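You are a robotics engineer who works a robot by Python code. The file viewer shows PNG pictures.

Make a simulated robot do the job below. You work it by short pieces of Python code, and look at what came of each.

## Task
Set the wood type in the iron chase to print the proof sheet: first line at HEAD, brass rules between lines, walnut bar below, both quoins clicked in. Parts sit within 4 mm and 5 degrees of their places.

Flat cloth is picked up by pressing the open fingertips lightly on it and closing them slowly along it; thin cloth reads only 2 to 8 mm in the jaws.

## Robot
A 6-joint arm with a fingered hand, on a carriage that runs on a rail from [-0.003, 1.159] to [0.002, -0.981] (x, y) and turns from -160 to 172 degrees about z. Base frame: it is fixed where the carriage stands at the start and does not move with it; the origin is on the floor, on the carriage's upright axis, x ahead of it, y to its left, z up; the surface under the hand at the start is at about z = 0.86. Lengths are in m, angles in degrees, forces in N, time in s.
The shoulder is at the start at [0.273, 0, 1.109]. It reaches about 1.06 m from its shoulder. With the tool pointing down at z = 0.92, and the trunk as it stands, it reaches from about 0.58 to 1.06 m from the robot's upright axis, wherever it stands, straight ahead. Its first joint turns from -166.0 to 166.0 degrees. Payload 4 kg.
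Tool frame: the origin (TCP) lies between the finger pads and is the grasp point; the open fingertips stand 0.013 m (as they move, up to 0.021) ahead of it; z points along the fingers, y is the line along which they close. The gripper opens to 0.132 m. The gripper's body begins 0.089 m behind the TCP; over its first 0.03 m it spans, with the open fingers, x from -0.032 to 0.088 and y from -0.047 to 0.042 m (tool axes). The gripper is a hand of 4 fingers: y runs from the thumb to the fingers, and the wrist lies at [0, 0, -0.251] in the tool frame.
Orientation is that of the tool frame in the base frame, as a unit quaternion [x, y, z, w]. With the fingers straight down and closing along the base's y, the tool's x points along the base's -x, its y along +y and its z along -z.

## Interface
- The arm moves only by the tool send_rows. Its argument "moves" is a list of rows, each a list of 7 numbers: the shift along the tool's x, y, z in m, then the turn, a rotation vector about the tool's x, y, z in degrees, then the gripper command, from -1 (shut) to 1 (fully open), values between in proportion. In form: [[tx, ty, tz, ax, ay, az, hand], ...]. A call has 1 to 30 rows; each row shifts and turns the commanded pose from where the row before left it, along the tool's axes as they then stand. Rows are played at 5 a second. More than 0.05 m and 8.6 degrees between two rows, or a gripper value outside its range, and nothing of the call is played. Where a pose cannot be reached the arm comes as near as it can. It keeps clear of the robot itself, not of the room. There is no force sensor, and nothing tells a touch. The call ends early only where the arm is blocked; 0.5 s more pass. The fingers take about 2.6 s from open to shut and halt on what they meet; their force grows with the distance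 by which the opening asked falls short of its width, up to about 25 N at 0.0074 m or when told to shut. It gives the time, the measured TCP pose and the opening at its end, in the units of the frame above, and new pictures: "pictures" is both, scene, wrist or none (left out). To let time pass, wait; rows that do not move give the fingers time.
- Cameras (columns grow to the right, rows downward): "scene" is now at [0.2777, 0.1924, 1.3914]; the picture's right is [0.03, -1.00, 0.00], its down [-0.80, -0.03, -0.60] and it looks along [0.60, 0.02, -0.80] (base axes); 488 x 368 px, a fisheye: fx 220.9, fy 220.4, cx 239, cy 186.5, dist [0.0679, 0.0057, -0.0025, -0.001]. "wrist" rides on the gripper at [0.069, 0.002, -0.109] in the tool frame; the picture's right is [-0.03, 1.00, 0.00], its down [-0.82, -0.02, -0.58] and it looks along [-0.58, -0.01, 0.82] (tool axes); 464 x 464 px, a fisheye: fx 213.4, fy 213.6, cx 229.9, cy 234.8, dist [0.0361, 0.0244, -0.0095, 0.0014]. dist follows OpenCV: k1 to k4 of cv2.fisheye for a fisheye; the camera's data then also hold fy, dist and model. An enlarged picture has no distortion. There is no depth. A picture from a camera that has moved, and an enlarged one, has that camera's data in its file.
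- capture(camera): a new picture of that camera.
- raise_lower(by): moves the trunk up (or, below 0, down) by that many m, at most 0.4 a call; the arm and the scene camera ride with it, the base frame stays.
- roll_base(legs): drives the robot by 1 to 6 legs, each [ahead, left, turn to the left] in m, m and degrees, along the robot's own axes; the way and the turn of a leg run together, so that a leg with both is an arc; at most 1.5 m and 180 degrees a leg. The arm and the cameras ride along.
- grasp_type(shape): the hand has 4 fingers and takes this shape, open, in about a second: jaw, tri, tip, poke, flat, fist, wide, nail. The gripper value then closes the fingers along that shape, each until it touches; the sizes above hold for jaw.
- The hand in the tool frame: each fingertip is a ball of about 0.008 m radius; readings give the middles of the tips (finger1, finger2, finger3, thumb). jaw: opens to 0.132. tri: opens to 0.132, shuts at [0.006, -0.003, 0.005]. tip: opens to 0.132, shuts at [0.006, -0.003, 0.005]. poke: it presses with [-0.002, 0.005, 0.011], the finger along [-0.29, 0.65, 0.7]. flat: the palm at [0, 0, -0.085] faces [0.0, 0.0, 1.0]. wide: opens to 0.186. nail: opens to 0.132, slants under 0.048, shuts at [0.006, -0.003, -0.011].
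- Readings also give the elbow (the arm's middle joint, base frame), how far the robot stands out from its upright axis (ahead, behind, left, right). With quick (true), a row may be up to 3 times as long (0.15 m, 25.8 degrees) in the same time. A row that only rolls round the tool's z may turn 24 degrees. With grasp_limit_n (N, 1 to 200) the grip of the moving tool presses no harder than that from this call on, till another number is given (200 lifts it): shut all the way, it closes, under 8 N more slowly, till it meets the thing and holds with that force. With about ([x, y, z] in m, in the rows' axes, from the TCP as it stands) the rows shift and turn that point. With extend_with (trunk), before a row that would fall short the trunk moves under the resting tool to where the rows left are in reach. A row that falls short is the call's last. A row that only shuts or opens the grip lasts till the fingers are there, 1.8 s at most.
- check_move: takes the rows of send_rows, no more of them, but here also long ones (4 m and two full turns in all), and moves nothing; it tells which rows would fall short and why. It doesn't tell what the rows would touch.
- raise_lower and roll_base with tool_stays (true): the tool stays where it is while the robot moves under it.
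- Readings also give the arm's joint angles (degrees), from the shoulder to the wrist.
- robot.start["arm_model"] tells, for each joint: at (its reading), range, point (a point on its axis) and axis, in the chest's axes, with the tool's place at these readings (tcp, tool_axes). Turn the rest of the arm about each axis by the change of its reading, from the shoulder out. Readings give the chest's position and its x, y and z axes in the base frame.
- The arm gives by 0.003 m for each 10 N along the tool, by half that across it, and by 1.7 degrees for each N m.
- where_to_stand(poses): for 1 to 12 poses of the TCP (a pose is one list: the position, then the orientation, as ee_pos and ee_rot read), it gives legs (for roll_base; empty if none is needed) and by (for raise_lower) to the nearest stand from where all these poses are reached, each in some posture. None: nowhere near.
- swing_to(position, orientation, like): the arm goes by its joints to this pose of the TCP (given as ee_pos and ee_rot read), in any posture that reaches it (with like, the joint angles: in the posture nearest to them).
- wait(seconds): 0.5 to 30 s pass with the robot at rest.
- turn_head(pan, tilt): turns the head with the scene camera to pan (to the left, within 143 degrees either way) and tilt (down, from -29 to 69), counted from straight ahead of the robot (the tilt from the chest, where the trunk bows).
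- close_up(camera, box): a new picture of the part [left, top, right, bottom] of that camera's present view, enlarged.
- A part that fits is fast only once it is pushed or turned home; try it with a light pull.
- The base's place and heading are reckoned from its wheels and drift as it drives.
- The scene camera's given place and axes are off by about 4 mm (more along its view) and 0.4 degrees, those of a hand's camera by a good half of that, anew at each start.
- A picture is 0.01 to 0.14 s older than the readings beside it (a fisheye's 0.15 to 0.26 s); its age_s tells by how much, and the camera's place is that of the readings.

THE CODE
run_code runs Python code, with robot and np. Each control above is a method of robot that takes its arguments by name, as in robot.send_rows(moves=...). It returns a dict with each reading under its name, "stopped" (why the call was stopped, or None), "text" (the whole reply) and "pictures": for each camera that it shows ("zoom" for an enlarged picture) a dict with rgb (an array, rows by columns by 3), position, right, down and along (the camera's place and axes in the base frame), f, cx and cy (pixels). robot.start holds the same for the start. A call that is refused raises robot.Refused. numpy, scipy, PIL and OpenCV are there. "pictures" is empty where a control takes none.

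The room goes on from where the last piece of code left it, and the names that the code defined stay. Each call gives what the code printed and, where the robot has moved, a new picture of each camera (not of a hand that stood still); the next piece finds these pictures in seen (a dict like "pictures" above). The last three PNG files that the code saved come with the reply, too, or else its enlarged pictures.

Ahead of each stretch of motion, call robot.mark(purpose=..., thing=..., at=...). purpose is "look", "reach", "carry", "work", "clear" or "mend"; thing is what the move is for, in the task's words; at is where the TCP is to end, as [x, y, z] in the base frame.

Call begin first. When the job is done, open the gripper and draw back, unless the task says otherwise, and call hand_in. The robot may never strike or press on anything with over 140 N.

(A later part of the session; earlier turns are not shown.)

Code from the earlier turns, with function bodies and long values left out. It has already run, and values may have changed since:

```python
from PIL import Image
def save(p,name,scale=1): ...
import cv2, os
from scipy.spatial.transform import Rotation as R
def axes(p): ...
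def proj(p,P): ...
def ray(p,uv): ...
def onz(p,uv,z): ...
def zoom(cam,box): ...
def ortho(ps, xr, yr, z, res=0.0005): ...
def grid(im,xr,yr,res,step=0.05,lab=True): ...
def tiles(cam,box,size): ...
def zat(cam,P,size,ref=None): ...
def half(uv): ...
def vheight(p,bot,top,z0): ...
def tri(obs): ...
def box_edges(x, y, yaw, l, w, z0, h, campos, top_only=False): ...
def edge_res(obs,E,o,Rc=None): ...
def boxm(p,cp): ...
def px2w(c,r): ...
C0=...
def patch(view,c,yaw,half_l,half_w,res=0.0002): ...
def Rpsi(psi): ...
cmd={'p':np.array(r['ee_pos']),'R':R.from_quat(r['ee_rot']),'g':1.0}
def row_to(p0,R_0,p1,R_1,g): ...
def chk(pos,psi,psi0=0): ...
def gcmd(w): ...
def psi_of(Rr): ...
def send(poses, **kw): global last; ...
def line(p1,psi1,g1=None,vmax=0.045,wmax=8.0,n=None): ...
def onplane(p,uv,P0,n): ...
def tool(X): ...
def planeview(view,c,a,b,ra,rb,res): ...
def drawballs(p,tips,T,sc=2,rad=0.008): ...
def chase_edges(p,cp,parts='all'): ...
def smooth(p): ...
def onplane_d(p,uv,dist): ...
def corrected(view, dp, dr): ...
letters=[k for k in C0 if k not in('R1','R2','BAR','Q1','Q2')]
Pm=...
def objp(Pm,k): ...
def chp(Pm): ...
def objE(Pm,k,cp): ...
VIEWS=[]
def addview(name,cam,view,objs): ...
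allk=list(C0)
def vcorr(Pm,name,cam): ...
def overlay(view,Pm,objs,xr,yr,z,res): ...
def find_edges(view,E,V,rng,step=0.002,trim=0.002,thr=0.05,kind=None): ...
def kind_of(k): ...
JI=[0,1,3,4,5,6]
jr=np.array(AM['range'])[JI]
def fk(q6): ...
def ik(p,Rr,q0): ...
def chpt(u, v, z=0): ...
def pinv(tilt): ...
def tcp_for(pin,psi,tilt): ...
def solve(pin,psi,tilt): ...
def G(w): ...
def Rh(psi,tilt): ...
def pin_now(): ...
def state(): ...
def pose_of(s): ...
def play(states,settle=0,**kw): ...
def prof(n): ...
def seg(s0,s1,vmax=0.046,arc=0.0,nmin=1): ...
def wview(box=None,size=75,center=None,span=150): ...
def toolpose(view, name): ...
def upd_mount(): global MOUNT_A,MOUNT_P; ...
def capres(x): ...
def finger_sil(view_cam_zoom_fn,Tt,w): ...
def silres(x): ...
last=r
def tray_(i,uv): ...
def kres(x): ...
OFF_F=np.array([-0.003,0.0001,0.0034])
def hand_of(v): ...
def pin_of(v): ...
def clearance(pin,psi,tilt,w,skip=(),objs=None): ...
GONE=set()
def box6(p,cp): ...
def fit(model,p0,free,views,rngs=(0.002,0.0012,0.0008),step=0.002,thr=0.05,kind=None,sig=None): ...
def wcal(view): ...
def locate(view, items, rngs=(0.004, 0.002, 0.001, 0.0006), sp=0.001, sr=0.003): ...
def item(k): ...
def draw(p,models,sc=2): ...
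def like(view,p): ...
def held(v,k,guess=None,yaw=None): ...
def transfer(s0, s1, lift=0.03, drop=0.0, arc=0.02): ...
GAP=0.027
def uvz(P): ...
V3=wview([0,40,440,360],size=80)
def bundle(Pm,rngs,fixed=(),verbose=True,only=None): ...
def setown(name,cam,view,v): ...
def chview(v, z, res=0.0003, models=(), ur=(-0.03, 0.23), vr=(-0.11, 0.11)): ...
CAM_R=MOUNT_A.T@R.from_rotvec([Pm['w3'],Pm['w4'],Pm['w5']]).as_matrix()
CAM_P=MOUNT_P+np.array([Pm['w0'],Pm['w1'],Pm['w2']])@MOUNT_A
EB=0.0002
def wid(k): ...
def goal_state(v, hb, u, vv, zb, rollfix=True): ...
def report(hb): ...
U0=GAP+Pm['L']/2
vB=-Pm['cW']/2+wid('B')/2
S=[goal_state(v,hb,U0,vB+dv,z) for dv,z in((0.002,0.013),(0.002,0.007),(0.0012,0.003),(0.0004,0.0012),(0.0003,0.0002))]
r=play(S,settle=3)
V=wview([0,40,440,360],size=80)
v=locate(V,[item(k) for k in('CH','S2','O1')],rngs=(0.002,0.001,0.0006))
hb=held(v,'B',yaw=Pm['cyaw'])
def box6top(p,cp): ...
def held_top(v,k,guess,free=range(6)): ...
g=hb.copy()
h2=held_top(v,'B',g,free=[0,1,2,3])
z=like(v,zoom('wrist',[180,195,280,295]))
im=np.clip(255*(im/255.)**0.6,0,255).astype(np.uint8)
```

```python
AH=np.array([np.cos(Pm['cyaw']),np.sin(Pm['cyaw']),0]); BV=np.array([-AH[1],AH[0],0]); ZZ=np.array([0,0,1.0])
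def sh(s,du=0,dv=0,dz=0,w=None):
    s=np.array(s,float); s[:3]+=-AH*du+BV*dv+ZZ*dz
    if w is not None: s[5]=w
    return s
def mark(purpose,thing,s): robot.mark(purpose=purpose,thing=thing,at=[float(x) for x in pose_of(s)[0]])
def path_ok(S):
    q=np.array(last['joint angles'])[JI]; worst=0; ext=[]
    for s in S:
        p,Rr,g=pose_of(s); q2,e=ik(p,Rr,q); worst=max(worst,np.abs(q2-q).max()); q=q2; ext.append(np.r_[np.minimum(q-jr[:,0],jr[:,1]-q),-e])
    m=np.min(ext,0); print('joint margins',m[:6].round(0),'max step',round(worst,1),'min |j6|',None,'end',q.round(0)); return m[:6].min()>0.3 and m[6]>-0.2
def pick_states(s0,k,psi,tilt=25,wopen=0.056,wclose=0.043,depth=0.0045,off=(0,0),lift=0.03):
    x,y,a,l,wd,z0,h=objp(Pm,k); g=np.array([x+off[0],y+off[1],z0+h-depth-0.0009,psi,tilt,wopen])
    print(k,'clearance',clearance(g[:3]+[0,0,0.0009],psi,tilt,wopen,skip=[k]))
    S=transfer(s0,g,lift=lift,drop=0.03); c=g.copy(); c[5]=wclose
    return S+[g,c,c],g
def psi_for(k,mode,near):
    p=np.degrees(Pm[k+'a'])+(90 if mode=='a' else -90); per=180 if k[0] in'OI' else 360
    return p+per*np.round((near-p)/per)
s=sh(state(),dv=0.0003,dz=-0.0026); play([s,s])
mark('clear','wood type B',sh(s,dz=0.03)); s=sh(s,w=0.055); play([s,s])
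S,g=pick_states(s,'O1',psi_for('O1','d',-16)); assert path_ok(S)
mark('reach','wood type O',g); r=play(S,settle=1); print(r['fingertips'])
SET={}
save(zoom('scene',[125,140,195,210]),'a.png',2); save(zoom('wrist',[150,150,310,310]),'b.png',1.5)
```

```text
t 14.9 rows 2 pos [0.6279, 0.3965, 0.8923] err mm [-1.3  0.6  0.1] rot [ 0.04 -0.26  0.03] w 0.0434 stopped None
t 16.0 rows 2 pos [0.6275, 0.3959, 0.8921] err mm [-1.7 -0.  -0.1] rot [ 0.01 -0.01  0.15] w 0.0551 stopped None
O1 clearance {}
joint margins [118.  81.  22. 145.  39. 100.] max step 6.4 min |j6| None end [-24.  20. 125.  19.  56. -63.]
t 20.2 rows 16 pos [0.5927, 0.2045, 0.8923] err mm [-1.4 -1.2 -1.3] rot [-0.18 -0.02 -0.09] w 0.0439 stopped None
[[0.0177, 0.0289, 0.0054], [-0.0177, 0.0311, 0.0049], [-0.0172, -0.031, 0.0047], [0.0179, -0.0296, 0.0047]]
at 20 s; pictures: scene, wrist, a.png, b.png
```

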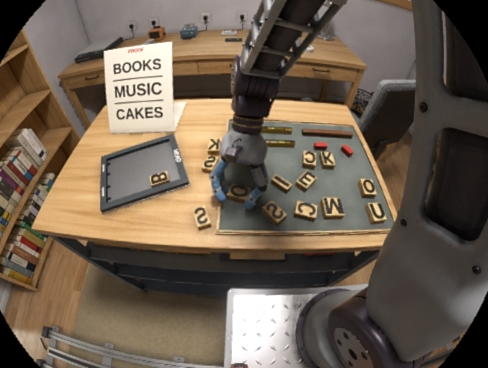

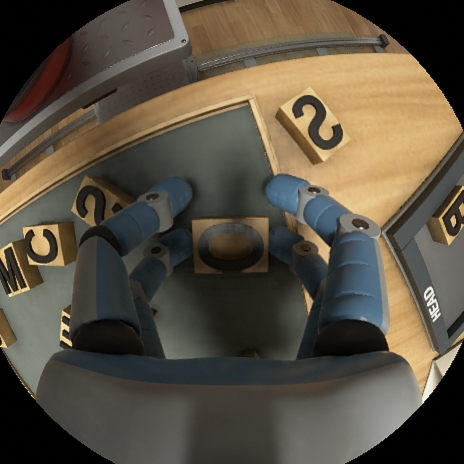

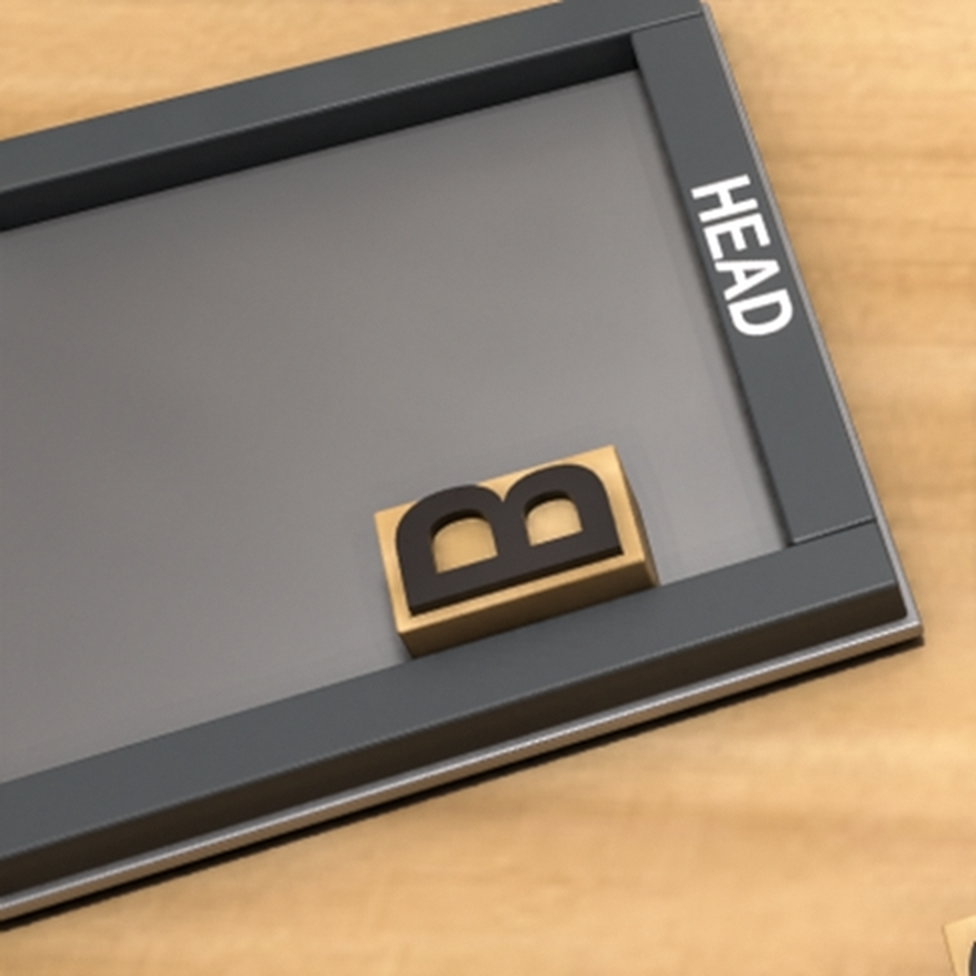

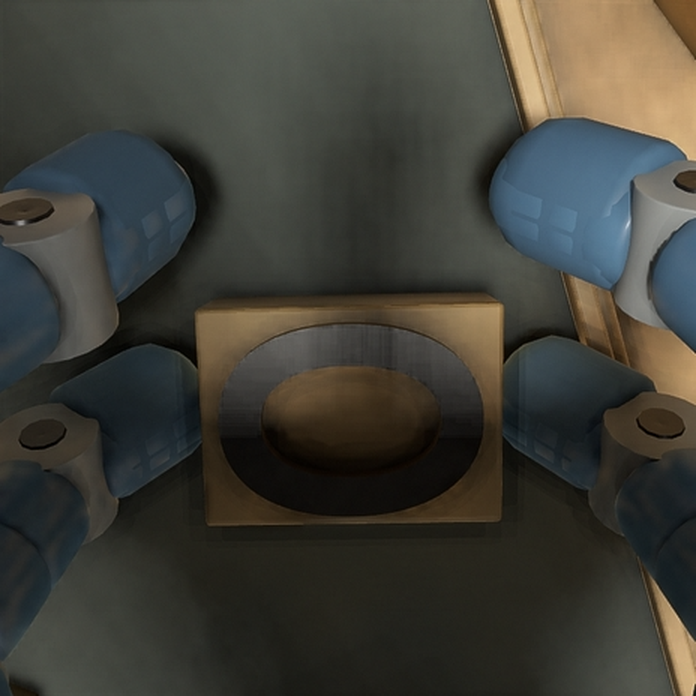

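```python
def scal(view): return corrected(view,*vcorr(Pm,'S1','s'))
def setp(k):  # box6 parameters of a part that stands in the chase
    u,vv,dy=SET[k]; l,w,z0,h=objp(Pm,k)[3:]; P=chpt(u,vv,h); return [*P,Pm['cyaw']+dy+(0 if k in letters else np.pi/2),0,0,l,w,h]
def survey(keys=None,cam='scene',v=None,show=None,rngs=(0.002,0.0012,0.0008,0.0006),top=True):
    if v is None: v=scal(tiles('scene',[95,130,195,215],42))
    for k in keys or SET:
        g=setp(k); p,m,n,O=fit(box6top,g,[0,1,3],[v],rngs=rngs,step=0.0015,kind=kind_of(k),sig=[.004,.004,.1])
        q=uvz(p); SET[k]=(q[0],q[1],p[3]-g[3]+SET[k][2]); hw=(p[7] if k in letters else p[6])*500+EB*500; hl=(p[6] if k in letters else p[7])*500+EB*500
        print('%-3s u %.1f (%.1f..%.1f) v %.2f (%.2f..%.2f) yaw %.2f med %.2f'%(k,q[0]*1000,q[0]*1000-hl,q[0]*1000+hl,q[1]*1000,q[1]*1000-hw,q[1]*1000+hw,np.degrees(SET[k][2]),m),np.bincount([o[0] for o in O[0]],minlength=4))
    if show: Image.fromarray(chview(v,0.0198,0.00025,[(box6top,setp(k)) for k in SET]+[item('CH')[:2]])).save(show)
    return v
SET['B']=(0.051,vB,0); survey()
V=wview([10,30,450,330],size=80); v=locate(V,[item(k) for k in('S2','C2','M','CH')])
hb=held(v,'O1',yaw=Pm['O1a']); print('pin-cmd',(pin_of(v)-pin_now())*1000,'top z',hb[2],'map top',Pm['ztray']+Pm['H'],'moved',(hb[:2]-[Pm['O1x'],Pm['O1y']])*1000)
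def hover_states(k,u,vv,psi,zb=0.027,depth=0.0045,lift=0.036):
    s0=state(); g=np.array([*chpt(u,vv,zb+objp(Pm,k)[6]-depth),psi,s0[4],s0[5]])
    S=transfer(s0,sh(g,dz=0.008),lift=lift,arc=0.015)+[sh(g,dz=0.004),sh(g,dz=0.001),g]
    return S,g
PSA=np.degrees(Pm['cyaw'])+90; PSD=PSA-180
def far_edge(k): return SET[k][1]+wid(k)/2
vt=far_edge('B')+wid('O1')/2
S,g=hover_states('O1',U0,vt+0.002,PSD); assert path_ok(S)
mark('carry','wood type O',sh(g,dz=-0.027)); r=play(S,settle=3); GONE.add('O1'); print(r['fingertips'])
V4=wview([20,40,464,360],size=80)
v=locate(V4,[item('CH')],rngs=(0.005,0.003,0.002,0.001,0.0006),sp=0.002)
hb=held(v,'O1',yaw=Pm['cyaw']); report(hb); print('pin-cmd',(uvz(pin_of(v))-uvz(pin_now()))*1000)
Image.fromarray(chview(v,0.0112,0.00025,[item('CH')[:2],(box6,hb),(box6top,setp('B'))])).save('a.png')
```

```text
B   u 51.3 (27.4..75.2) v -67.88 (-84.08..-51.68) yaw 0.19 med 0.03 [22 18 29 18]
locate [ 1.02  0.51 -0.43] mm [ 0.08  0.23 -0.02] deg  med 0.08 n 469
held O1 top-pin (along, across, up) mm [-0.45 -0.48  5.22] yaw-hand -0.07 roll,pitch [ 0.27 -0.1 ] med 0.035 186 [36 26 36 26 36  0  0  0 13 13]
pin-cmd [-0.18779225  0.0454597   0.25974771] top z 0.8869475147122015 map top 0.8868635065267472 moved [ 0.14717866 -0.51545732]
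joint margins [111.  96.  21. 124.  54.  26.] max step 23.5 min |j6| None end [-53.  22. 116. -31.  23. 146.]
t 25.7 rows 27 pos [0.6901, 0.4216, 0.9192] err mm [ 0.1 -1.  -0.7] rot [-0.02  0.08  0.16] w 0.0434 stopped None
[[0.0177, 0.0289, 0.0054], [-0.0182, 0.0296, 0.0048], [-0.0177, -0.0296, 0.0055], [0.0179, -0.0296, 0.0047]]
locate [ 0.62 -1.35 -0.29] mm [ 0.02  0.05 -0.04] deg  med 0.062 n 558
held O1 top-pin (along, across, up) mm [-0.47 -0.61  5.28] yaw-hand -0.49 roll,pitch [ 0.55 -0.2 ] med 0.032 186 [36 26 36 26 36  0  0  0 13 13]
bottom u,v,z [ 50.07 -32.69  27.8 ] sides -50.4 -14.97 yaw -0.2 roll 0.55
pin-cmd [-1.13738594 -0.30104673  0.02079089]
at 26 s; pictures: scene, wrist, a.png
```

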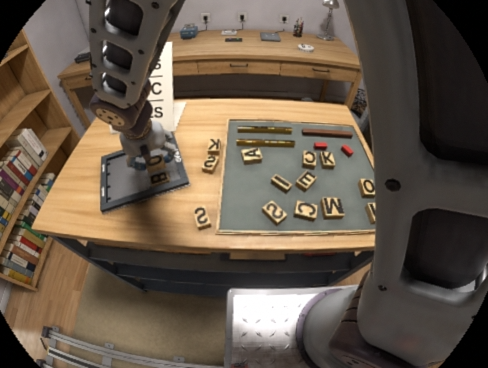

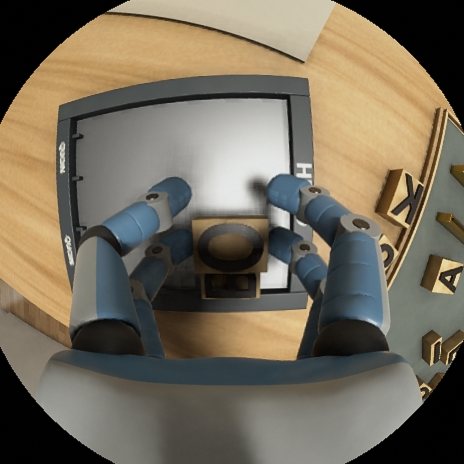

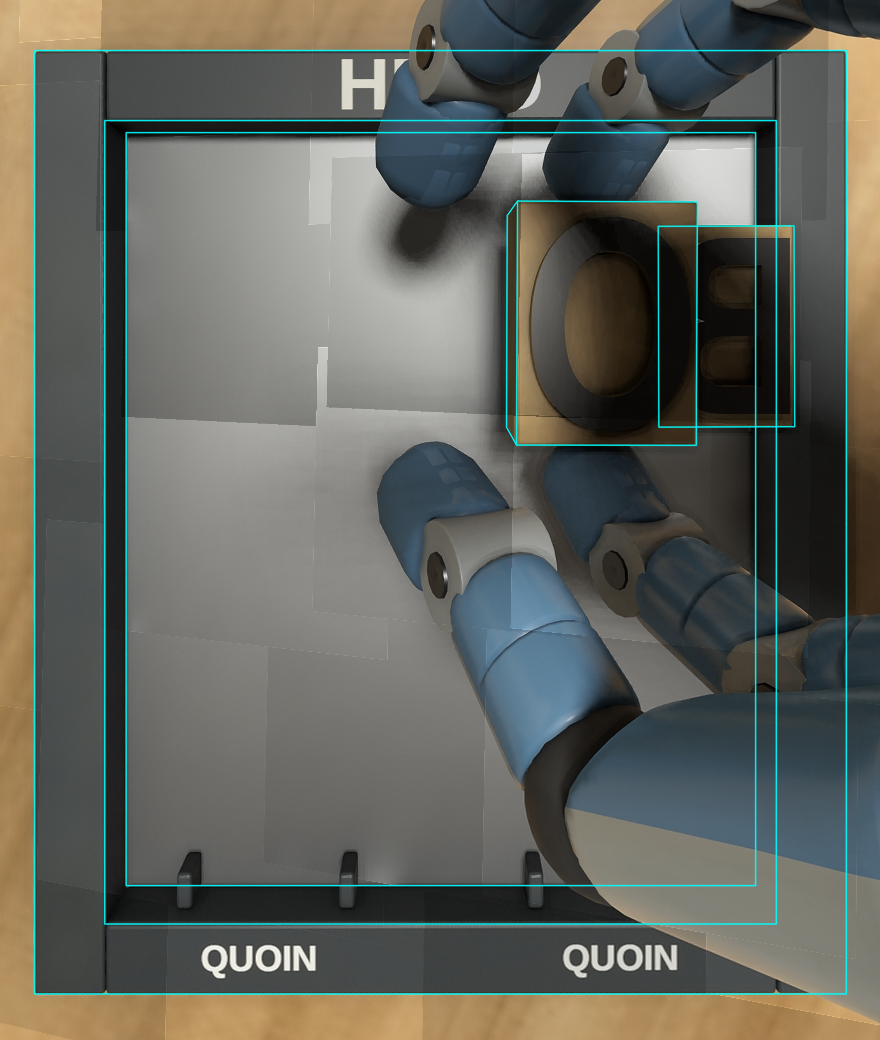

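```python
addview('W4','w',V4,['CH']); setown('W4','w',V4,v); upd_mount()
old=Pm.copy(); sd=bundle(Pm,(0.0008,0.0006))
def recal():
    global CAM_R,CAM_P,AH,BV,PSA,PSD
    CAM_R=MOUNT_A.T@R.from_rotvec([Pm['w3'],Pm['w4'],Pm['w5']]).as_matrix()
    AH=np.array([np.cos(Pm['cyaw']),np.sin(Pm['cyaw']),0]); BV=np.array([-AH[1],AH[0],0]); PSA=np.degrees(Pm['cyaw'])+90; PSD=PSA-180
recal()
v=locate(V4,[item('CH')],rngs=(0.002,0.001,0.0006)); hb=held(v,'O1',yaw=Pm['cyaw']); report(hb)
vt=-Pm['cW']/2+wid('B')+wid('O1')/2
def set_down(v,hb,u,vt,side=1,gap=0.002,zend=0.0):
    rf=abs(hb[4])>np.radians(1.0)
    S=[goal_state(v,hb,u,vt+side*dv,z+zend,rollfix=rf) for dv,z in((gap,0.022),(gap,0.013),(gap,0.006),(gap*0.5,0.0025),(0.0001,0.001),(0,0))]
    return S
r=play(set_down(v,hb,U0,vt),settle=3)
def check_down(k,hb,vprev):
    V=wview([20,40,464,360],size=80); v=locate(V,[item('CH')],rngs=(0.002,0.001,0.0006))
    p0,R_0=hand_of(vprev); p1,R_1=hand_of(v); D=R_1*R_0.inv(); g=hb.copy(); g[:3]=p1+D.apply(hb[:3]-p0)
    g[3],g[5],g[4]=(D*R.from_euler('ZYX',[hb[3],hb[5],hb[4]])).as_euler('ZYX')
    print('carried:',end=' '); report(g)
    p,m,n,O=fit(box6top,g,range(6),[v],rngs=(0.001,0.0006,0.0005),step=0.001,kind=kind_of(k),sig=[.001,.001,.001,.02,.01,.01]); print('seen:   ',end=' '); report(p)
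    return v,p
v2,h2=check_down('O1',hb,v); print('B far edge',(-Pm['cW']/2+wid('B'))*1000)
z=like(v2,zoom('wrist',[160,190,300,330])); Image.fromarray(draw(z,[(box6top,h2)],2)).save('a.png')
```

```text
S0 1914 med 0.048 own (world) [-0.02  0.02 -0.05] [-0.06 -0.07 -0.01]
S1 1681 med 0.057 own (world) [ 0.04 -0.02  0.03] [0.07 0.08 0.  ]
W0 1337 med 0.058 own (world) [-1.12 -0.47 -0.13] [-1.34  0.77  1.6 ]
W1 1051 med 0.058 own (world) [ 0.61 -0.   -0.46] [ 0.42 -0.33 -0.8 ]
W2 772 med 0.072 own (world) [-0.52  0.73  0.51] [1.31 0.51 0.52]
W3 534 med 0.104 own (world) [0.77 0.12 0.33] [-0.04 -1.66 -0.87]
W4 420 med 0.062 own (world) [ 0.16 -0.37 -0.17] [ 0.08  0.37 -0.63]
ztray 867.07 (0.87); ztab 858.07 (0.87); L 47.64 (0.07); H 19.79 (0.06); RL 165.64 (0.30); RT 9.67 (0.14); RH 19.65 (0.10); BL 165.51 (0.46); BT 17.58 (0.15); BH 17.30 (0.14); QL 35.65 (0.19); QT 15.74 (0.21); QH 16.84 (0.27); cx 686.00 (0.45); cy 475.78 (0.43); cyaw -1153.66 (1.45); cW 168.10 (0.25); cL 201.01 (0.29); ct 17.48 (0.05); czt 876.67 (0.87); czb 865.46 (0.87); wA 38.27 (0.12); wB 32.22 (0.13); wC 33.68 (0.12); wK 32.64 (0.10); wI 19.75 (0.10); wE 30.68 (0.12); wO 35.24 (0.10); wS 29.12 (0.08); wM 45.81 (0.15); wU 36.31 (0.21); w0 0.31 (0.27); w1 0.09 (0.41); w2 3.75 (0.74); w3 0.88 (0.91); w4 -3.53 (0.97); w5 -1.14 (1.49); s0 0.11 (0.65); s1 -1.58 (0.64); s2 5.04 (0.94); s3 -1.90 (0.63); s4 -1.41 (1.00); s5 3.11 (1.21)
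wrist offset, tool axes [-2.24  0.26  3.01]
locate [ 0.26 -0.45 -0.2 ] mm [ 0.02  0.04 -0.03] deg  med 0.058 n 559
held O1 top-pin (along, across, up) mm [-0.43 -0.61  5.22] yaw-hand -0.39 roll,pitch [ 0.54 -0.21] med 0.032 186 [36 26 36 26 36  0  0  0 13 13]
bottom u,v,z [ 50.13 -32.69  27.88] sides -50.41 -14.97 yaw -0.21 roll 0.54
t 27.6 rows 9 pos [0.6871, 0.4225, 0.8919] err mm [-1.5 -0.3 -0.1] rot [-0.02  0.08 -0.05] w 0.0431 stopped None
locate [ 1.6  -0.08  0.56] mm [ 0.03 -0.19 -0.08] deg  med 0.056 n 616
carried: bottom u,v,z [ 50.91 -34.01   0.23] sides -51.73 -16.29 yaw -0.26 roll 0.58
seen:    bottom u,v,z [ 50.79 -33.79   0.79] sides -51.51 -16.07 yaw -0.06 roll -0.23
B far edge -51.62489992836649
at 28 s; pictures: scene, wrist, a.png
```

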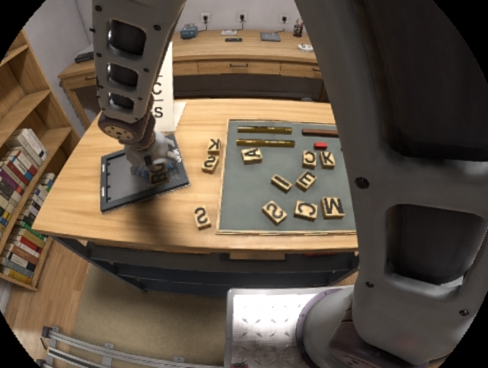

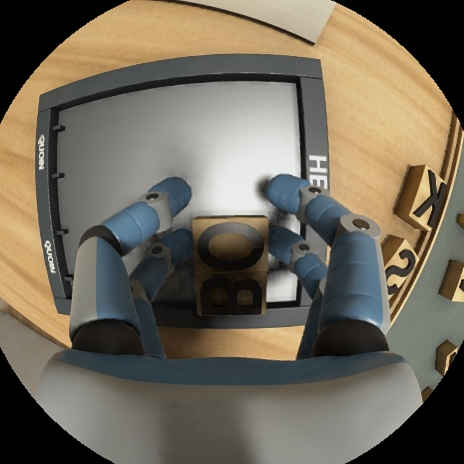

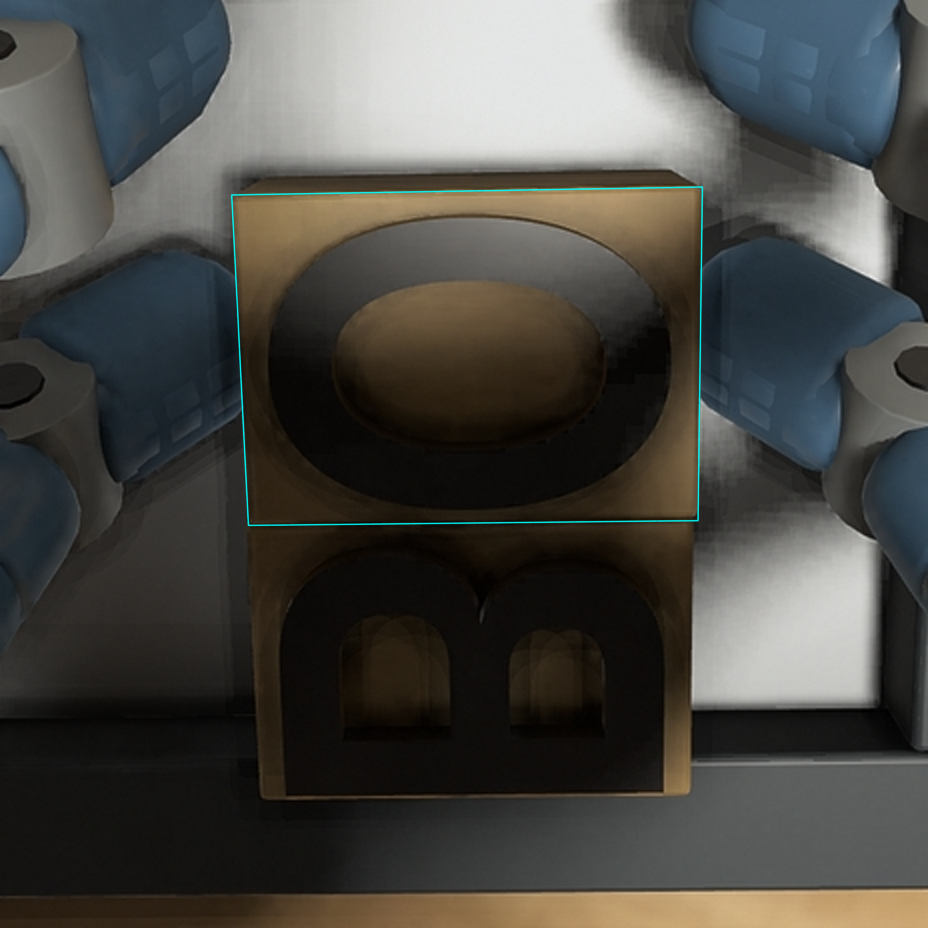

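```python
def name_of(k): return 'wood type '+k[0]
def release(k,w=0.055):
    s=sh(state(),w=w); mark('clear',name_of(k) if k in letters else k,sh(s,dz=0.03)); play([s,s]); return s
def fetch(k,mode,near,tilt=25,**kw):
    S,g=pick_states(state(),k,psi_for(k,mode,near),tilt=tilt,**kw); assert path_ok(S)
    mark('reach',name_of(k),g); r=play(S); ft=np.array(r['fingertips']); print('active pair',round((ft[1,1]-ft[2,1]-0.016)*1000,1),'idle',round((ft[0,1]-ft[3,1]-0.016)*1000,1))
def carry(k,mode,u,vt,dv=0.002,zb=0.027):
    S,g=hover_states(k,u,vt+dv,PSA if mode=='a' else PSD,zb=zb); assert path_ok(S)
    mark('carry',name_of(k),sh(g,dz=-zb)); r=play(S,settle=3); GONE.add(k)
    V=wview([20,40,464,360],size=80); v=locate(V,[item('CH')]+([item(q) for q in('S2','K2') if q not in GONE] if mode=='a' else []),rngs=(0.004,0.002,0.001,0.0006),sp=0.0015)
    hb=held(v,k,yaw=Pm['cyaw']); report(hb); print('pin-cmd',((uvz(pin_of(v))-uvz(pin_now()))*1000).round(2))
    return v,hb
def place(k,v,hb,u,vt,**kw):
    d=hb[:3]-pin_of(v); assert np.linalg.norm(d[:2])<0.004 and 0.001<d[2]<0.009 and abs(hb[4])<0.1
    play(set_down(v,hb,u,vt,**kw),settle=3); v2,h2=check_down(k,hb,v); q=uvz(h2); SET[k]=(q[0],q[1],0)
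    z=like(v2,zoom('wrist',[140,160,320,340])); Image.fromarray(draw(z,[(box6top,h2)],1.6)).save('a.png'); return v2,h2
SET['O1']=(U0,vt,0)
release('O1'); fetch('O2','d',-94); survey()
vt=far_edge('O1')+wid('O2')/2
v,hb=carry('O2','d',U0,vt); v2,h2=place('O2',v,hb,U0,vt)
```

```text
t 28.8 rows 2 pos [0.6869, 0.4223, 0.892] err mm [-1.7 -0.5  0. ] rot [-0.02  0.08 -0.05] w 0.0546 stopped None
O2 clearance {'U': np.float64(-2.4)}
joint margins [111.  84.   4. 120.  61.  22.] max step 29.5 min |j6| None end [ 34.  16. 132.  29.  50. -53.]
t 34.4 rows 22 pos [0.6325, -0.1138, 0.8938] err mm [0.6 0.4 0.2] rot [ 0.   -0.11 -0.13] w 0.0431 stopped None
active pair 45.7 idle 42.4
B   u 51.3 (27.4..75.3) v -67.96 (-84.18..-51.75) yaw 0.17 med 0.03 [22 18 29 18]
O1  u 51.1 (27.1..75.0) v -33.91 (-51.63..-16.19) yaw 0.05 med 0.08 [15 20 29 20]
joint margins [113.  86.   7. 121.  61.  32.] max step 27.1 min |j6| None end [-51.  25. 110. -27.  25. 140.]
t 39.0 rows 22 pos [0.7212, 0.4368, 0.9216] err mm [-1.1 -0.7  1.7] rot [-0.14 -0.29 -0.07] w 0.043 stopped None
locate [ 1.08 -0.33  0.56] mm [ 0.11 -0.07 -0.02] deg  med 0.057 n 537
held O2 top-pin (along, across, up) mm [-0.55  0.74  5.6 ] yaw-hand 0.05 roll,pitch [-0.78 -0.  ] med 0.037 108 [34 26 22 25  0  0  0  0  0  1]
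bottom u,v,z [51.06  1.95 29.25] sides -15.77 19.67 yaw 0.01 roll -0.78
pin-cmd [-0.3  -2.06  1.15]
t 41.0 rows 9 pos [0.7213, 0.4382, 0.8906] err mm [-0.8  1.1 -0. ] rot [-0.01 -0.26 -0.14] w 0.0435 stopped None
locate [ 1.57 -0.02  0.11] mm [-0.08 -0.14 -0.04] deg  med 0.065 n 559
carried: bottom u,v,z [51.97  3.02  0.37] sides -14.7 20.74 yaw -0.03 roll -0.71
seen:    bottom u,v,z [51.66  3.15  0.67] sides -14.57 20.87 yaw -0.09 roll -0.69
at 41 s; pictures: scene, wrist, a.png
```

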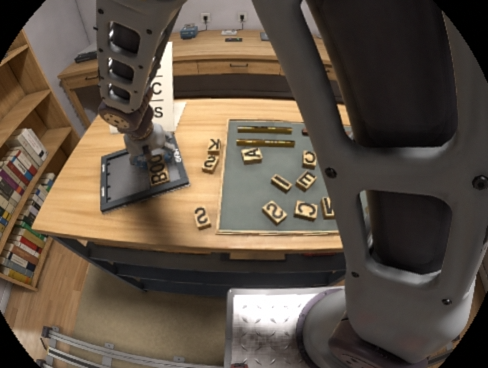

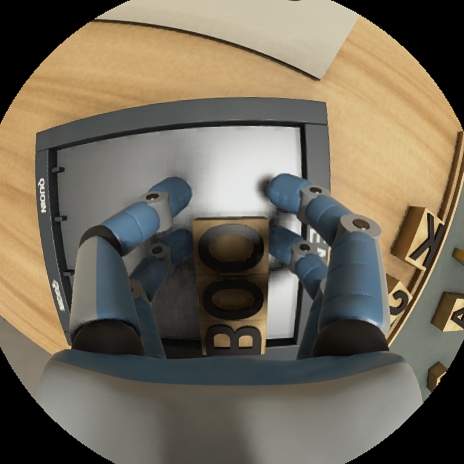

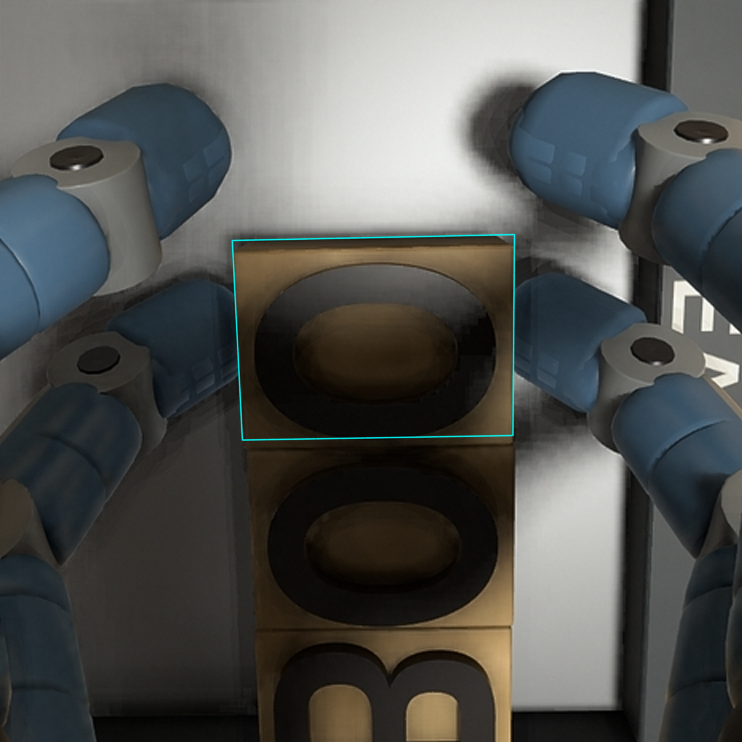

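```python
def score(model,p,v,kind,step=0.001):
    E,V=model(p,v[0]['position']); o=find_edges(v,E,V,0.0004,step,kind=kind); r=np.abs(edge_res(o,E,v[0]['position']))*1000
    return np.exp(-0.5*(r/0.1)**2).sum()
def box6all(p,cp):
    E,V=box6(p,cp); x,y,z,yaw,roll,pitch,l,w,h=p; M=R.from_euler('ZYX',[yaw,pitch,roll]).as_matrix(); a,b,up=M.T; ns=[b,-a,-b,a]
    vis=[np.dot(ns[i],cp-E[i][0])/np.linalg.norm(cp-E[i][0])>0.012 for i in range(4)]
    return E,[True]*4+vis+[vis[i] or vis[i-1] for i in range(4)]
def held(v,k,guess=None,yaw=None,depth=0.005,model=box6all,rolls=(0,),offs=(-0.002,-0.001,0,0.001,0.002)):
    l,w,z0,h=objp(Pm,k)[3:]
    if guess is None: guess=[*(pin_of(v)+[0,0,depth]),yaw,0,0,l,w,h]
    near=[p for p in v if (lambda uv:-150<uv[0]<614 and -150<uv[1]<614)(proj(p,guess[:3])[0])] if k in letters else v
    best=None; b=np.array([-np.sin(guess[3]),np.cos(guess[3]),0])
    for o in offs:
        for rl in rolls:
            g=np.array(guess,float); g[:3]+=b*o; g[4]+=rl
            p,m,n,O=fit(model,g,range(6),[near],rngs=(0.001,0.0007,0.0005),step=0.0015,kind=kind_of(k),sig=[.003,.003,.003,.05,.04,.02]); sc=score(model,p,near,kind_of(k))
            if best is None or sc>best[0]: best=(sc,p,m,O)
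    sc,p,m,O=best; d=R.from_euler('z',-p[3]).apply(p[:3]-pin_of(v))
    print('held',k,'top-pin (along, across, up) mm',(d*1000).round(2),'yaw-hand',round((np.degrees(p[3])-psi_of(hand_of(v)[1])+45)%90-45,2),'roll,pitch',np.degrees(p[4:6]).round(2),'med',round(m,3),'score',round(sc),np.bincount([q[0] for q in O[0]]))
    return p
h3=held(v,'O2',yaw=Pm['cyaw']); report(h3)
h2=held(v2,'O2',yaw=Pm['cyaw']); report(h2)
z=like(v2,zoom('wrist',[170,200,290,320])); Image.fromarray(draw(z,[(box6all,h2)],1.6)).save('a.png')
```

```text
held O2 top-pin (along, across, up) mm [-0.55 -1.59  5.17] yaw-hand 0.12 roll,pitch [1.71 0.17] med 0.043 score 172 [29 20 29 20 29  0  0  0 10 10]
bottom u,v,z [51.12  0.48 28.83] sides -17.24 18.2 yaw 0.08 roll 1.71
held O2 top-pin (along, across, up) mm [-0.24 -1.43  5.94] yaw-hand -0.02 roll,pitch [ 1.27 -0.09] med 0.052 score 163 [29 20 29 20 29  0  0  0 10 10]
bottom u,v,z [51.65  1.54  0.71] sides -16.18 19.26 yaw -0.09 roll 1.27
at 41 s; pictures: a.png
```

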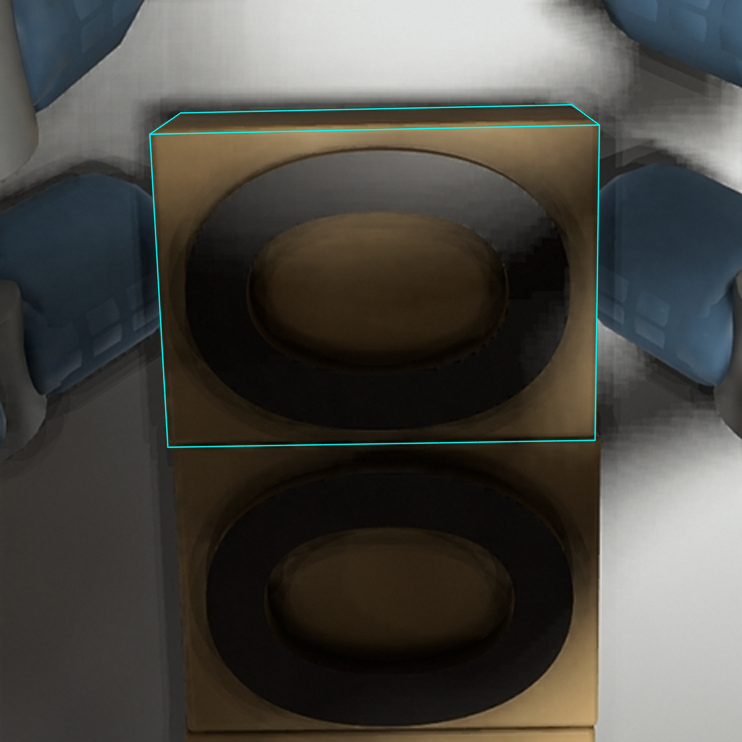

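```python
q=uvz(h2); SET['O2']=(q[0],q[1],0)
def pick_states(s0,k,psi,tilt=25,wopen=0.056,wclose=0.043,depth=0.0045,along=0.0,lift=0.03,tol=-0.3):
    x,y,a,l,wd,z0,h=objp(Pm,k); g=np.array([x+along*np.cos(a),y+along*np.sin(a),z0+h-depth-0.0005,psi,tilt,wopen])
    cl=clearance(g[:3]+[0,0,0.0005],psi,tilt,wopen,skip=[k]); print(k,'clearance',cl); assert min([9]+list(cl.values()))>tol
    S=transfer(s0,g,lift=lift,drop=0.03); c=g.copy(); c[5]=wclose; c[:2]=x,y
    return S+[g,c,c],g
def carry(k,mode,u,vt,dv=0.003,zb=0.027):
    S,g=hover_states(k,u,vt+dv,PSA if mode=='a' else PSD,zb=zb); assert path_ok(S)
    mark('carry',name_of(k),sh(g,dz=-zb)); r=play(S,settle=4); GONE.add(k)
    V=wview([20,40,464,360],size=80); v=locate(V,[item('CH')]+([item(q) for q in('S2','K2') if q not in GONE] if mode=='a' else []),rngs=(0.004,0.002,0.001,0.0006),sp=0.0015)
    hb=held(v,k,yaw=Pm['cyaw']); report(hb); print('pin-cmd',((uvz(pin_of(v))-uvz(pin_now()))*1000).round(2))
    z=like(v,zoom('wrist',[140,160,320,340])); Image.fromarray(draw(z,[(box6all,hb)],1.5)).save('b.png')
    return v,hb
def check_down(k,hb,vprev):
    V=wview([20,40,464,360],size=80); v=locate(V,[item('CH')],rngs=(0.003,0.002,0.001,0.0006))
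    p0,R_0=hand_of(vprev); p1,R_1=hand_of(v); D=R_1*R_0.inv(); g=hb.copy(); g[:3]=p1+D.apply(hb[:3]-p0)
    g[3],g[5],g[4]=(D*R.from_euler('ZYX',[hb[3],hb[5],hb[4]])).as_euler('ZYX')
    print('carried:',end=' '); report(g)
    p=held(v,k,guess=g,offs=(-0.0007,0,0.0007)); print('seen:   ',end=' '); report(p); print('pin-cmd',((uvz(pin_of(v))-uvz(pin_now()))*1000).round(2))
    return v,p
for k,mode,near in(('K1','a',-90),('S3','d',-106),('S3','a',74),('M','a',-90),('U','d',-86),('S1','d',-49),('I','d',-41),('C1','d',-101),('C1','a',79),('C2','d',-15),('A','d',12),('E','d',48),('K2','d',-91),('S2','a',-68)):
    p=objp(Pm,k); print(k,mode,[clearance([p[0],p[1],p[5]+p[6]-0.0045],psi_for(k,mode,near),25,w,skip=[k]) for w in(0.056,0.052)])
```

```text
K1 a [{'Q1': np.float64(0.3)}, {'Q1': np.float64(1.9)}]
S3 d [{'K2': np.float64(-4.7)}, {'K2': np.float64(-3.1)}]
S3 a [{'K2': np.float64(-6.0)}, {'K2': np.float64(-4.7)}]
M a [{}, {}]
U d [{}, {}]
S1 d [{}, {}]
I d [{}, {}]
C1 d [{'E': np.float64(0.6)}, {'E': np.float64(2.1)}]
C1 a [{'K1': np.float64(1.9), 'E': np.float64(-3.0)}, {'K1': np.float64(0.5), 'E': np.float64(-1.6)}]
C2 d [{'S1': np.float64(2.1), 'M': np.float64(-7.0)}, {'S1': np.float64(3.4), 'M': np.float64(-5.5)}]
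A d [{}, {}]
E d [{'C1': np.float64(3.0), 'I': np.float64(3.7)}, {'I': np.float64(3.7)}]
K2 d [{'S3': np.float64(-6.4)}, {'S3': np.float64(-4.7)}]
S2 a [{}, {}]
at 41 s; pictures: none, as the robot has not moved
```

```python
release('O2'); fetch('K1','a',-90,wopen=0.054)
vs=survey()
V=wview([0,10,464,350],size=80); v=locate(V,[item(k) for k in('M','C2','I','S1','BAR','Q2')])
for k in('U','Q1','E'):
    p0=objp(Pm,k); p,m,n,O=fit(boxm,p0,[0,1,2],[v],rngs=(0.003,0.002,0.001,0.0006),kind=kind_of(k)); print(k,'moved',((p[:2]-p0[:2])*1000).round(2),round(np.degrees(p[2]-p0[2]),2),round(m,2),n)
Image.fromarray(overlay(v,Pm,[k for k in allk if k not in GONE],(0.50,0.90),(-0.2,0.2),0.885,0.0005)).save('c.png')
vt=far_edge('O2')+wid('K1')/2
v,hb=carry('K1','a',U0,vt); v2,h2=place('K1',v,hb,U0,vt,gap=0.0028); print('target side',far_edge('O2')*1000)
```

```text
t 42.1 rows 2 pos [0.7209, 0.4383, 0.8915] err mm [-1.2  1.2  0.9] rot [-0.17 -0.18 -0.05] w 0.0542 stopped None
K1 clearance {'Q1': np.float64(1.1)}
joint margins [113.  91.  16. 123.  63.  28.] max step 29.0 min |j6| None end [ 17.  20. 124.  33.  48. -41.]
t 47.3 rows 20 pos [0.7226, -0.0207, 0.8943] err mm [-1.3  0.5  0.3] rot [ 0.08 -0.03 -0.27] w 0.044 stopped None
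active pair 45.1 idle 41.8
B   u 51.3 (27.4..75.3) v -67.96 (-84.17..-51.75) yaw 0.15 med 0.03 [19 18 29 18]
O1  u 51.0 (27.1..74.9) v -34.28 (-52.01..-16.56) yaw 0.04 med 0.05 [16 20 22 20]
O2  u 51.3 (27.4..75.2) v 1.61 (-16.12..19.33) yaw 0.08 med 0.06 [15 20 25 20]
locate [-0.39 -0.26 -0.49] mm [0.06 0.04 0.02] deg  med 0.081 n 535
U moved [1.87 0.33] -0.52 0.1 39
Q1 moved [0.5  4.37] -0.31 0.13 10
E moved [ 0.14 -0.13] 0.03 0.04 86
joint margins [121.  68.  23. 132.  24.  99.] max step 7.0 min |j6| None end [-43.  50.  64.   8.  90. -73.]
t 52.4 rows 25 pos [0.7287, 0.4408, 0.9206] err mm [0.1 0.5 0.7] rot [-0.1   0.24 -0.13] w 0.0433 stopped None
locate [ 0.29 -1.49  0.2 ] mm [ 0.03 -0.   -0.01] deg  med 0.095 n 717
held K1 top-pin (along, across, up) mm [0.19 1.56 5.57] yaw-hand -0.06 roll,pitch [-1.17  0.2 ] med 0.042 score 165 [29 19 28 19  0  0 29  0  0  0 10 10]
bottom u,v,z [51.68 40.07 28.81] sides 23.65 56.49 yaw -0.14 roll -1.17
pin-cmd [0.99 0.18 0.73]
t 54.3 rows 9 pos [0.7239, 0.4365, 0.891] err mm [-0.6 -1.   0.2] rot [ 0.02  0.24 -0.22] w 0.0434 stopped None
locate [ 0.58 -0.62 -0.59] mm [ 0.1   0.07 -0.02] deg  med 0.089 n 599
carried: bottom u,v,z [50.77 35.84  0.08] sides 19.42 52.26 yaw -0.12 roll -0.07
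held K1 top-pin (along, across, up) mm [0.57 1.67 5.63] yaw-hand 0.13 roll,pitch [-0.88  0.12] med 0.03 score 143 [29 19 29 19  0  0 14  0  0  0  3  4]
seen:    bottom u,v,z [50.36 35.78  0.1 ] sides 19.36 52.2 yaw 0.07 roll -0.88
pin-cmd [0.95 0.29 0.81]
target side 19.326698355852205
at 54 s; pictures: scene, wrist, c.png, b.png, a.png
```

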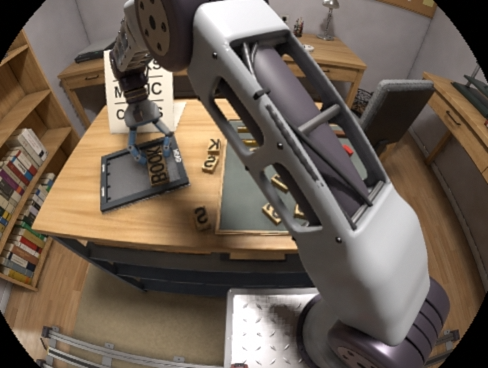

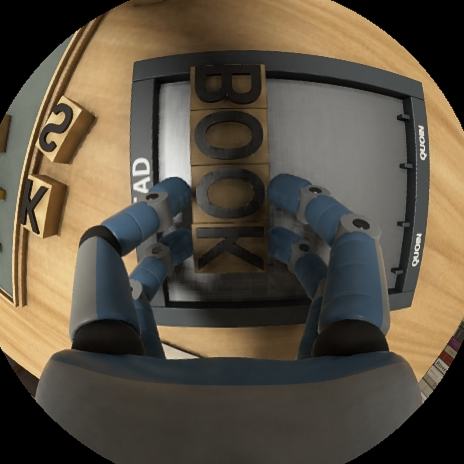

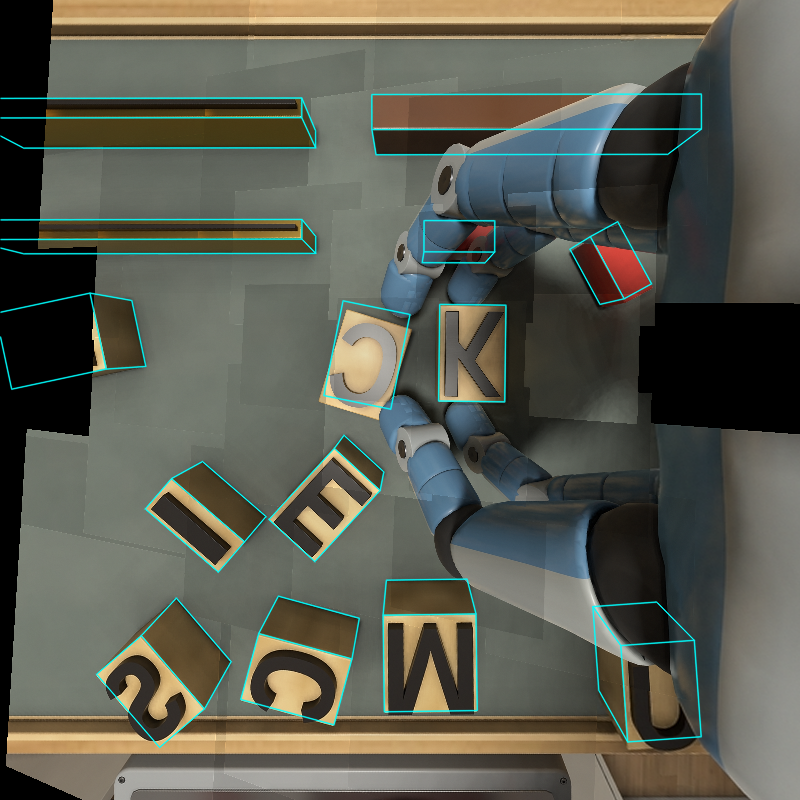

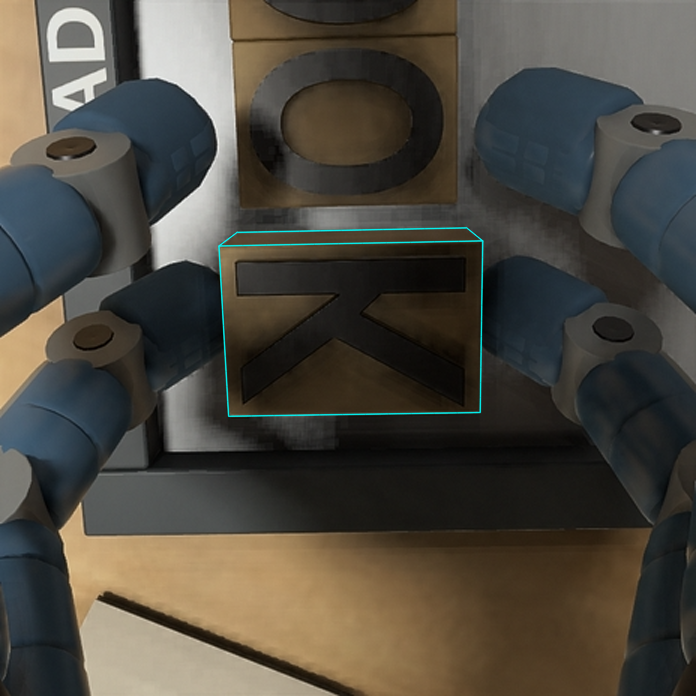

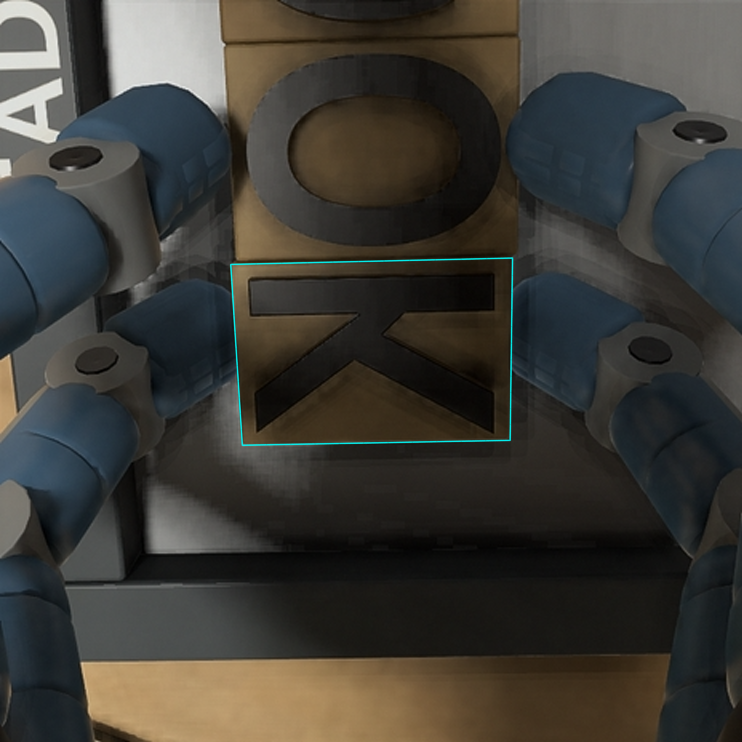

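```python
p=objp(Pm,'S3'); a=np.array([np.cos(p[2]),np.sin(p[2])]); b=np.array([-a[1],a[0]])
for mode,near in(('d',-106),):
  for tilt in(25,35):
    for dpsi in(0,-8,-14):
        print(tilt,dpsi,[(off,clearance([*(np.array(p[:2])+b*off/1000-a*0.002),p[5]+p[6]-0.0035],psi_for('S3',mode,near)+dpsi,tilt,0.054,skip=['S3'])) for off in(0,-4,-7,-9)])
p=objp(Pm,'K2')
print([(off,clearance([p[0]+0.002,p[1]+off/1000,p[5]+p[6]-0.0035],psi_for('K2','d',-91),25,0.054,skip=['K2'])) for off in(0,-4,-7,-9,-11)])
print(objp(Pm,'S3'),objp(Pm,'K2'))
```

```text
25 0 [(0, {'K2': np.float64(-1.8)}), (-4, {'K2': np.float64(-0.8)}), (-7, {'K2': np.float64(0.2)}), (-9, {'K2': np.float64(1.3)})]
25 -8 [(0, {'K2': np.float64(0.5)}), (-4, {'K2': np.float64(0.1)}), (-7, {'K2': np.float64(0.4)}), (-9, {'K2': np.float64(0.7)})]
25 -14 [(0, {'K2': np.float64(-0.7)}), (-4, {'K2': np.float64(-0.4)}), (-7, {'K2': np.float64(-0.2)}), (-9, {'K2': np.float64(0.0)})]
35 0 [(0, {'K2': np.float64(-1.8)}), (-4, {'K2': np.float64(-0.8)}), (-7, {'K2': np.float64(0.6)}), (-9, {'K2': np.float64(1.7)})]
35 -8 [(0, {'K2': np.float64(0.8)}), (-4, {'K2': np.float64(2.9)}), (-7, {}), (-9, {})]
35 -14 [(0, {'K2': np.float64(3.9)}), (-4, {}), (-7, {}), (-9, {})]
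[(0, {'S3': np.float64(-3.3)}), (-4, {'S3': np.float64(-2.4)}), (-7, {'S3': np.float64(-1.7)}), (-9, {'S3': np.float64(-1.2)}), (-11, {'S3': np.float64(-0.7)})]
[np.float64(0.7056470564902213), np.float64(0.2807482572831991), np.float64(-0.2837188055444419), np.float64(0.047642092399285005), np.float64(0.02912002310126568), np.float64(0.8580674443952213), np.float64(0.019788014256275965)] [np.float64(0.7738102141671064), np.float64(0.27769189136991024), np.float64(-0.01132851340093451), np.float64(0.047642092399285005), np.float64(0.032638912040290284), np.float64(0.8580674443952213), np.float64(0.019788014256275965)]
at 54 s; pictures: none, as the robot has not moved
```

```python
def hover_pick(k,psi,tilt,wopen,depth,along=0.0,across=0.0,up=0.016,lift=0.03):
    x,y,a,l,wd,z0,h=objp(Pm,k); g=np.array([x+along*np.cos(a)-across*np.sin(a),y+along*np.sin(a)+across*np.cos(a),z0+h-depth,psi,tilt,wopen])
    S=transfer(state(),sh(g,dz=up+0.008),lift=lift,arc=0.01)+[sh(g,dz=up+0.003),sh(g,dz=up)]; assert path_ok(S)
    mark('reach',name_of(k) if k in letters else {'R':'brass rule','B':'walnut bar','Q':'quoin'}[k[0]],g); play(S,settle=4); return g
def refit(k,v,rngs=(0.003,0.002,0.001,0.0006),multi=(0,)):
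    p0=np.array(objp(Pm,k)); best=None
    for dx in multi:
        for dy in multi:
            g=p0.copy(); g[0]+=dx; g[1]+=dy; p,m,n,O=fit(boxm,g,[0,1,2],[v],rngs=rngs,kind=kind_of(k)); sc=score(boxm,p,v,kind_of(k))
            if best is None or sc>best[0]: best=(sc,p,m,n)
    sc,p,m,n=best; print(k,'moved',((p[:2]-p0[:2])*1000).round(2),round(np.degrees(p[2]-p0[2]),2),'med',round(m,2),'n',n,'score',round(sc)); return p
def adopt(k,p): Pm[k+'x'],Pm[k+'y'],Pm[k+'a']=p[:3]
release('K1')
g=hover_pick('S3',psi_for('S3','d',-106),25,0.054,0.0035,along=-0.002,across=-0.006)
V=wview([0,10,464,350],size=80); v=locate(V,[item(k) for k in('S3','K2','CH')])
d=pin_of(v)-pin_now(); print('pin-cmd',(d*1000).round(2))
z=like(v,zoom('wrist',[140,150,320,330])); Image.fromarray(draw(z,[item('S3')[:2],item('K2')[:2]],2)).save('a.png')
vs=scal(tiles('scene',[190,115,395,235],42)); Image.fromarray(overlay(vs,Pm,[k for k in allk if k not in GONE],(0.50,0.90),(-0.2,0.32),0.885,0.0005)).save('b.png')
```

```text
t 55.5 rows 2 pos [0.7239, 0.4364, 0.8905] err mm [-0.6 -1.1 -0.3] rot [ 0.02  0.24 -0.22] w 0.054 stopped None
joint margins [121.  68.  20. 118.  28.  99.] max step 5.3 min |j6| None end [-27.  17. 127.  46.  25.   2.]
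t 60.8 rows 26 pos [0.7053, 0.2892, 0.9037] err mm [-0.7  0.   1.2] rot [ 0.15 -0.    0.03] w 0.0552 stopped None
locate [ 0.75 -0.21 -0.42] mm [ 0.08 -0.01  0.  ] deg  med 0.108 n 525
pin-cmd [-0.3  -0.38  0.2 ]
at 61 s; pictures: scene, wrist, a.png, b.png
```

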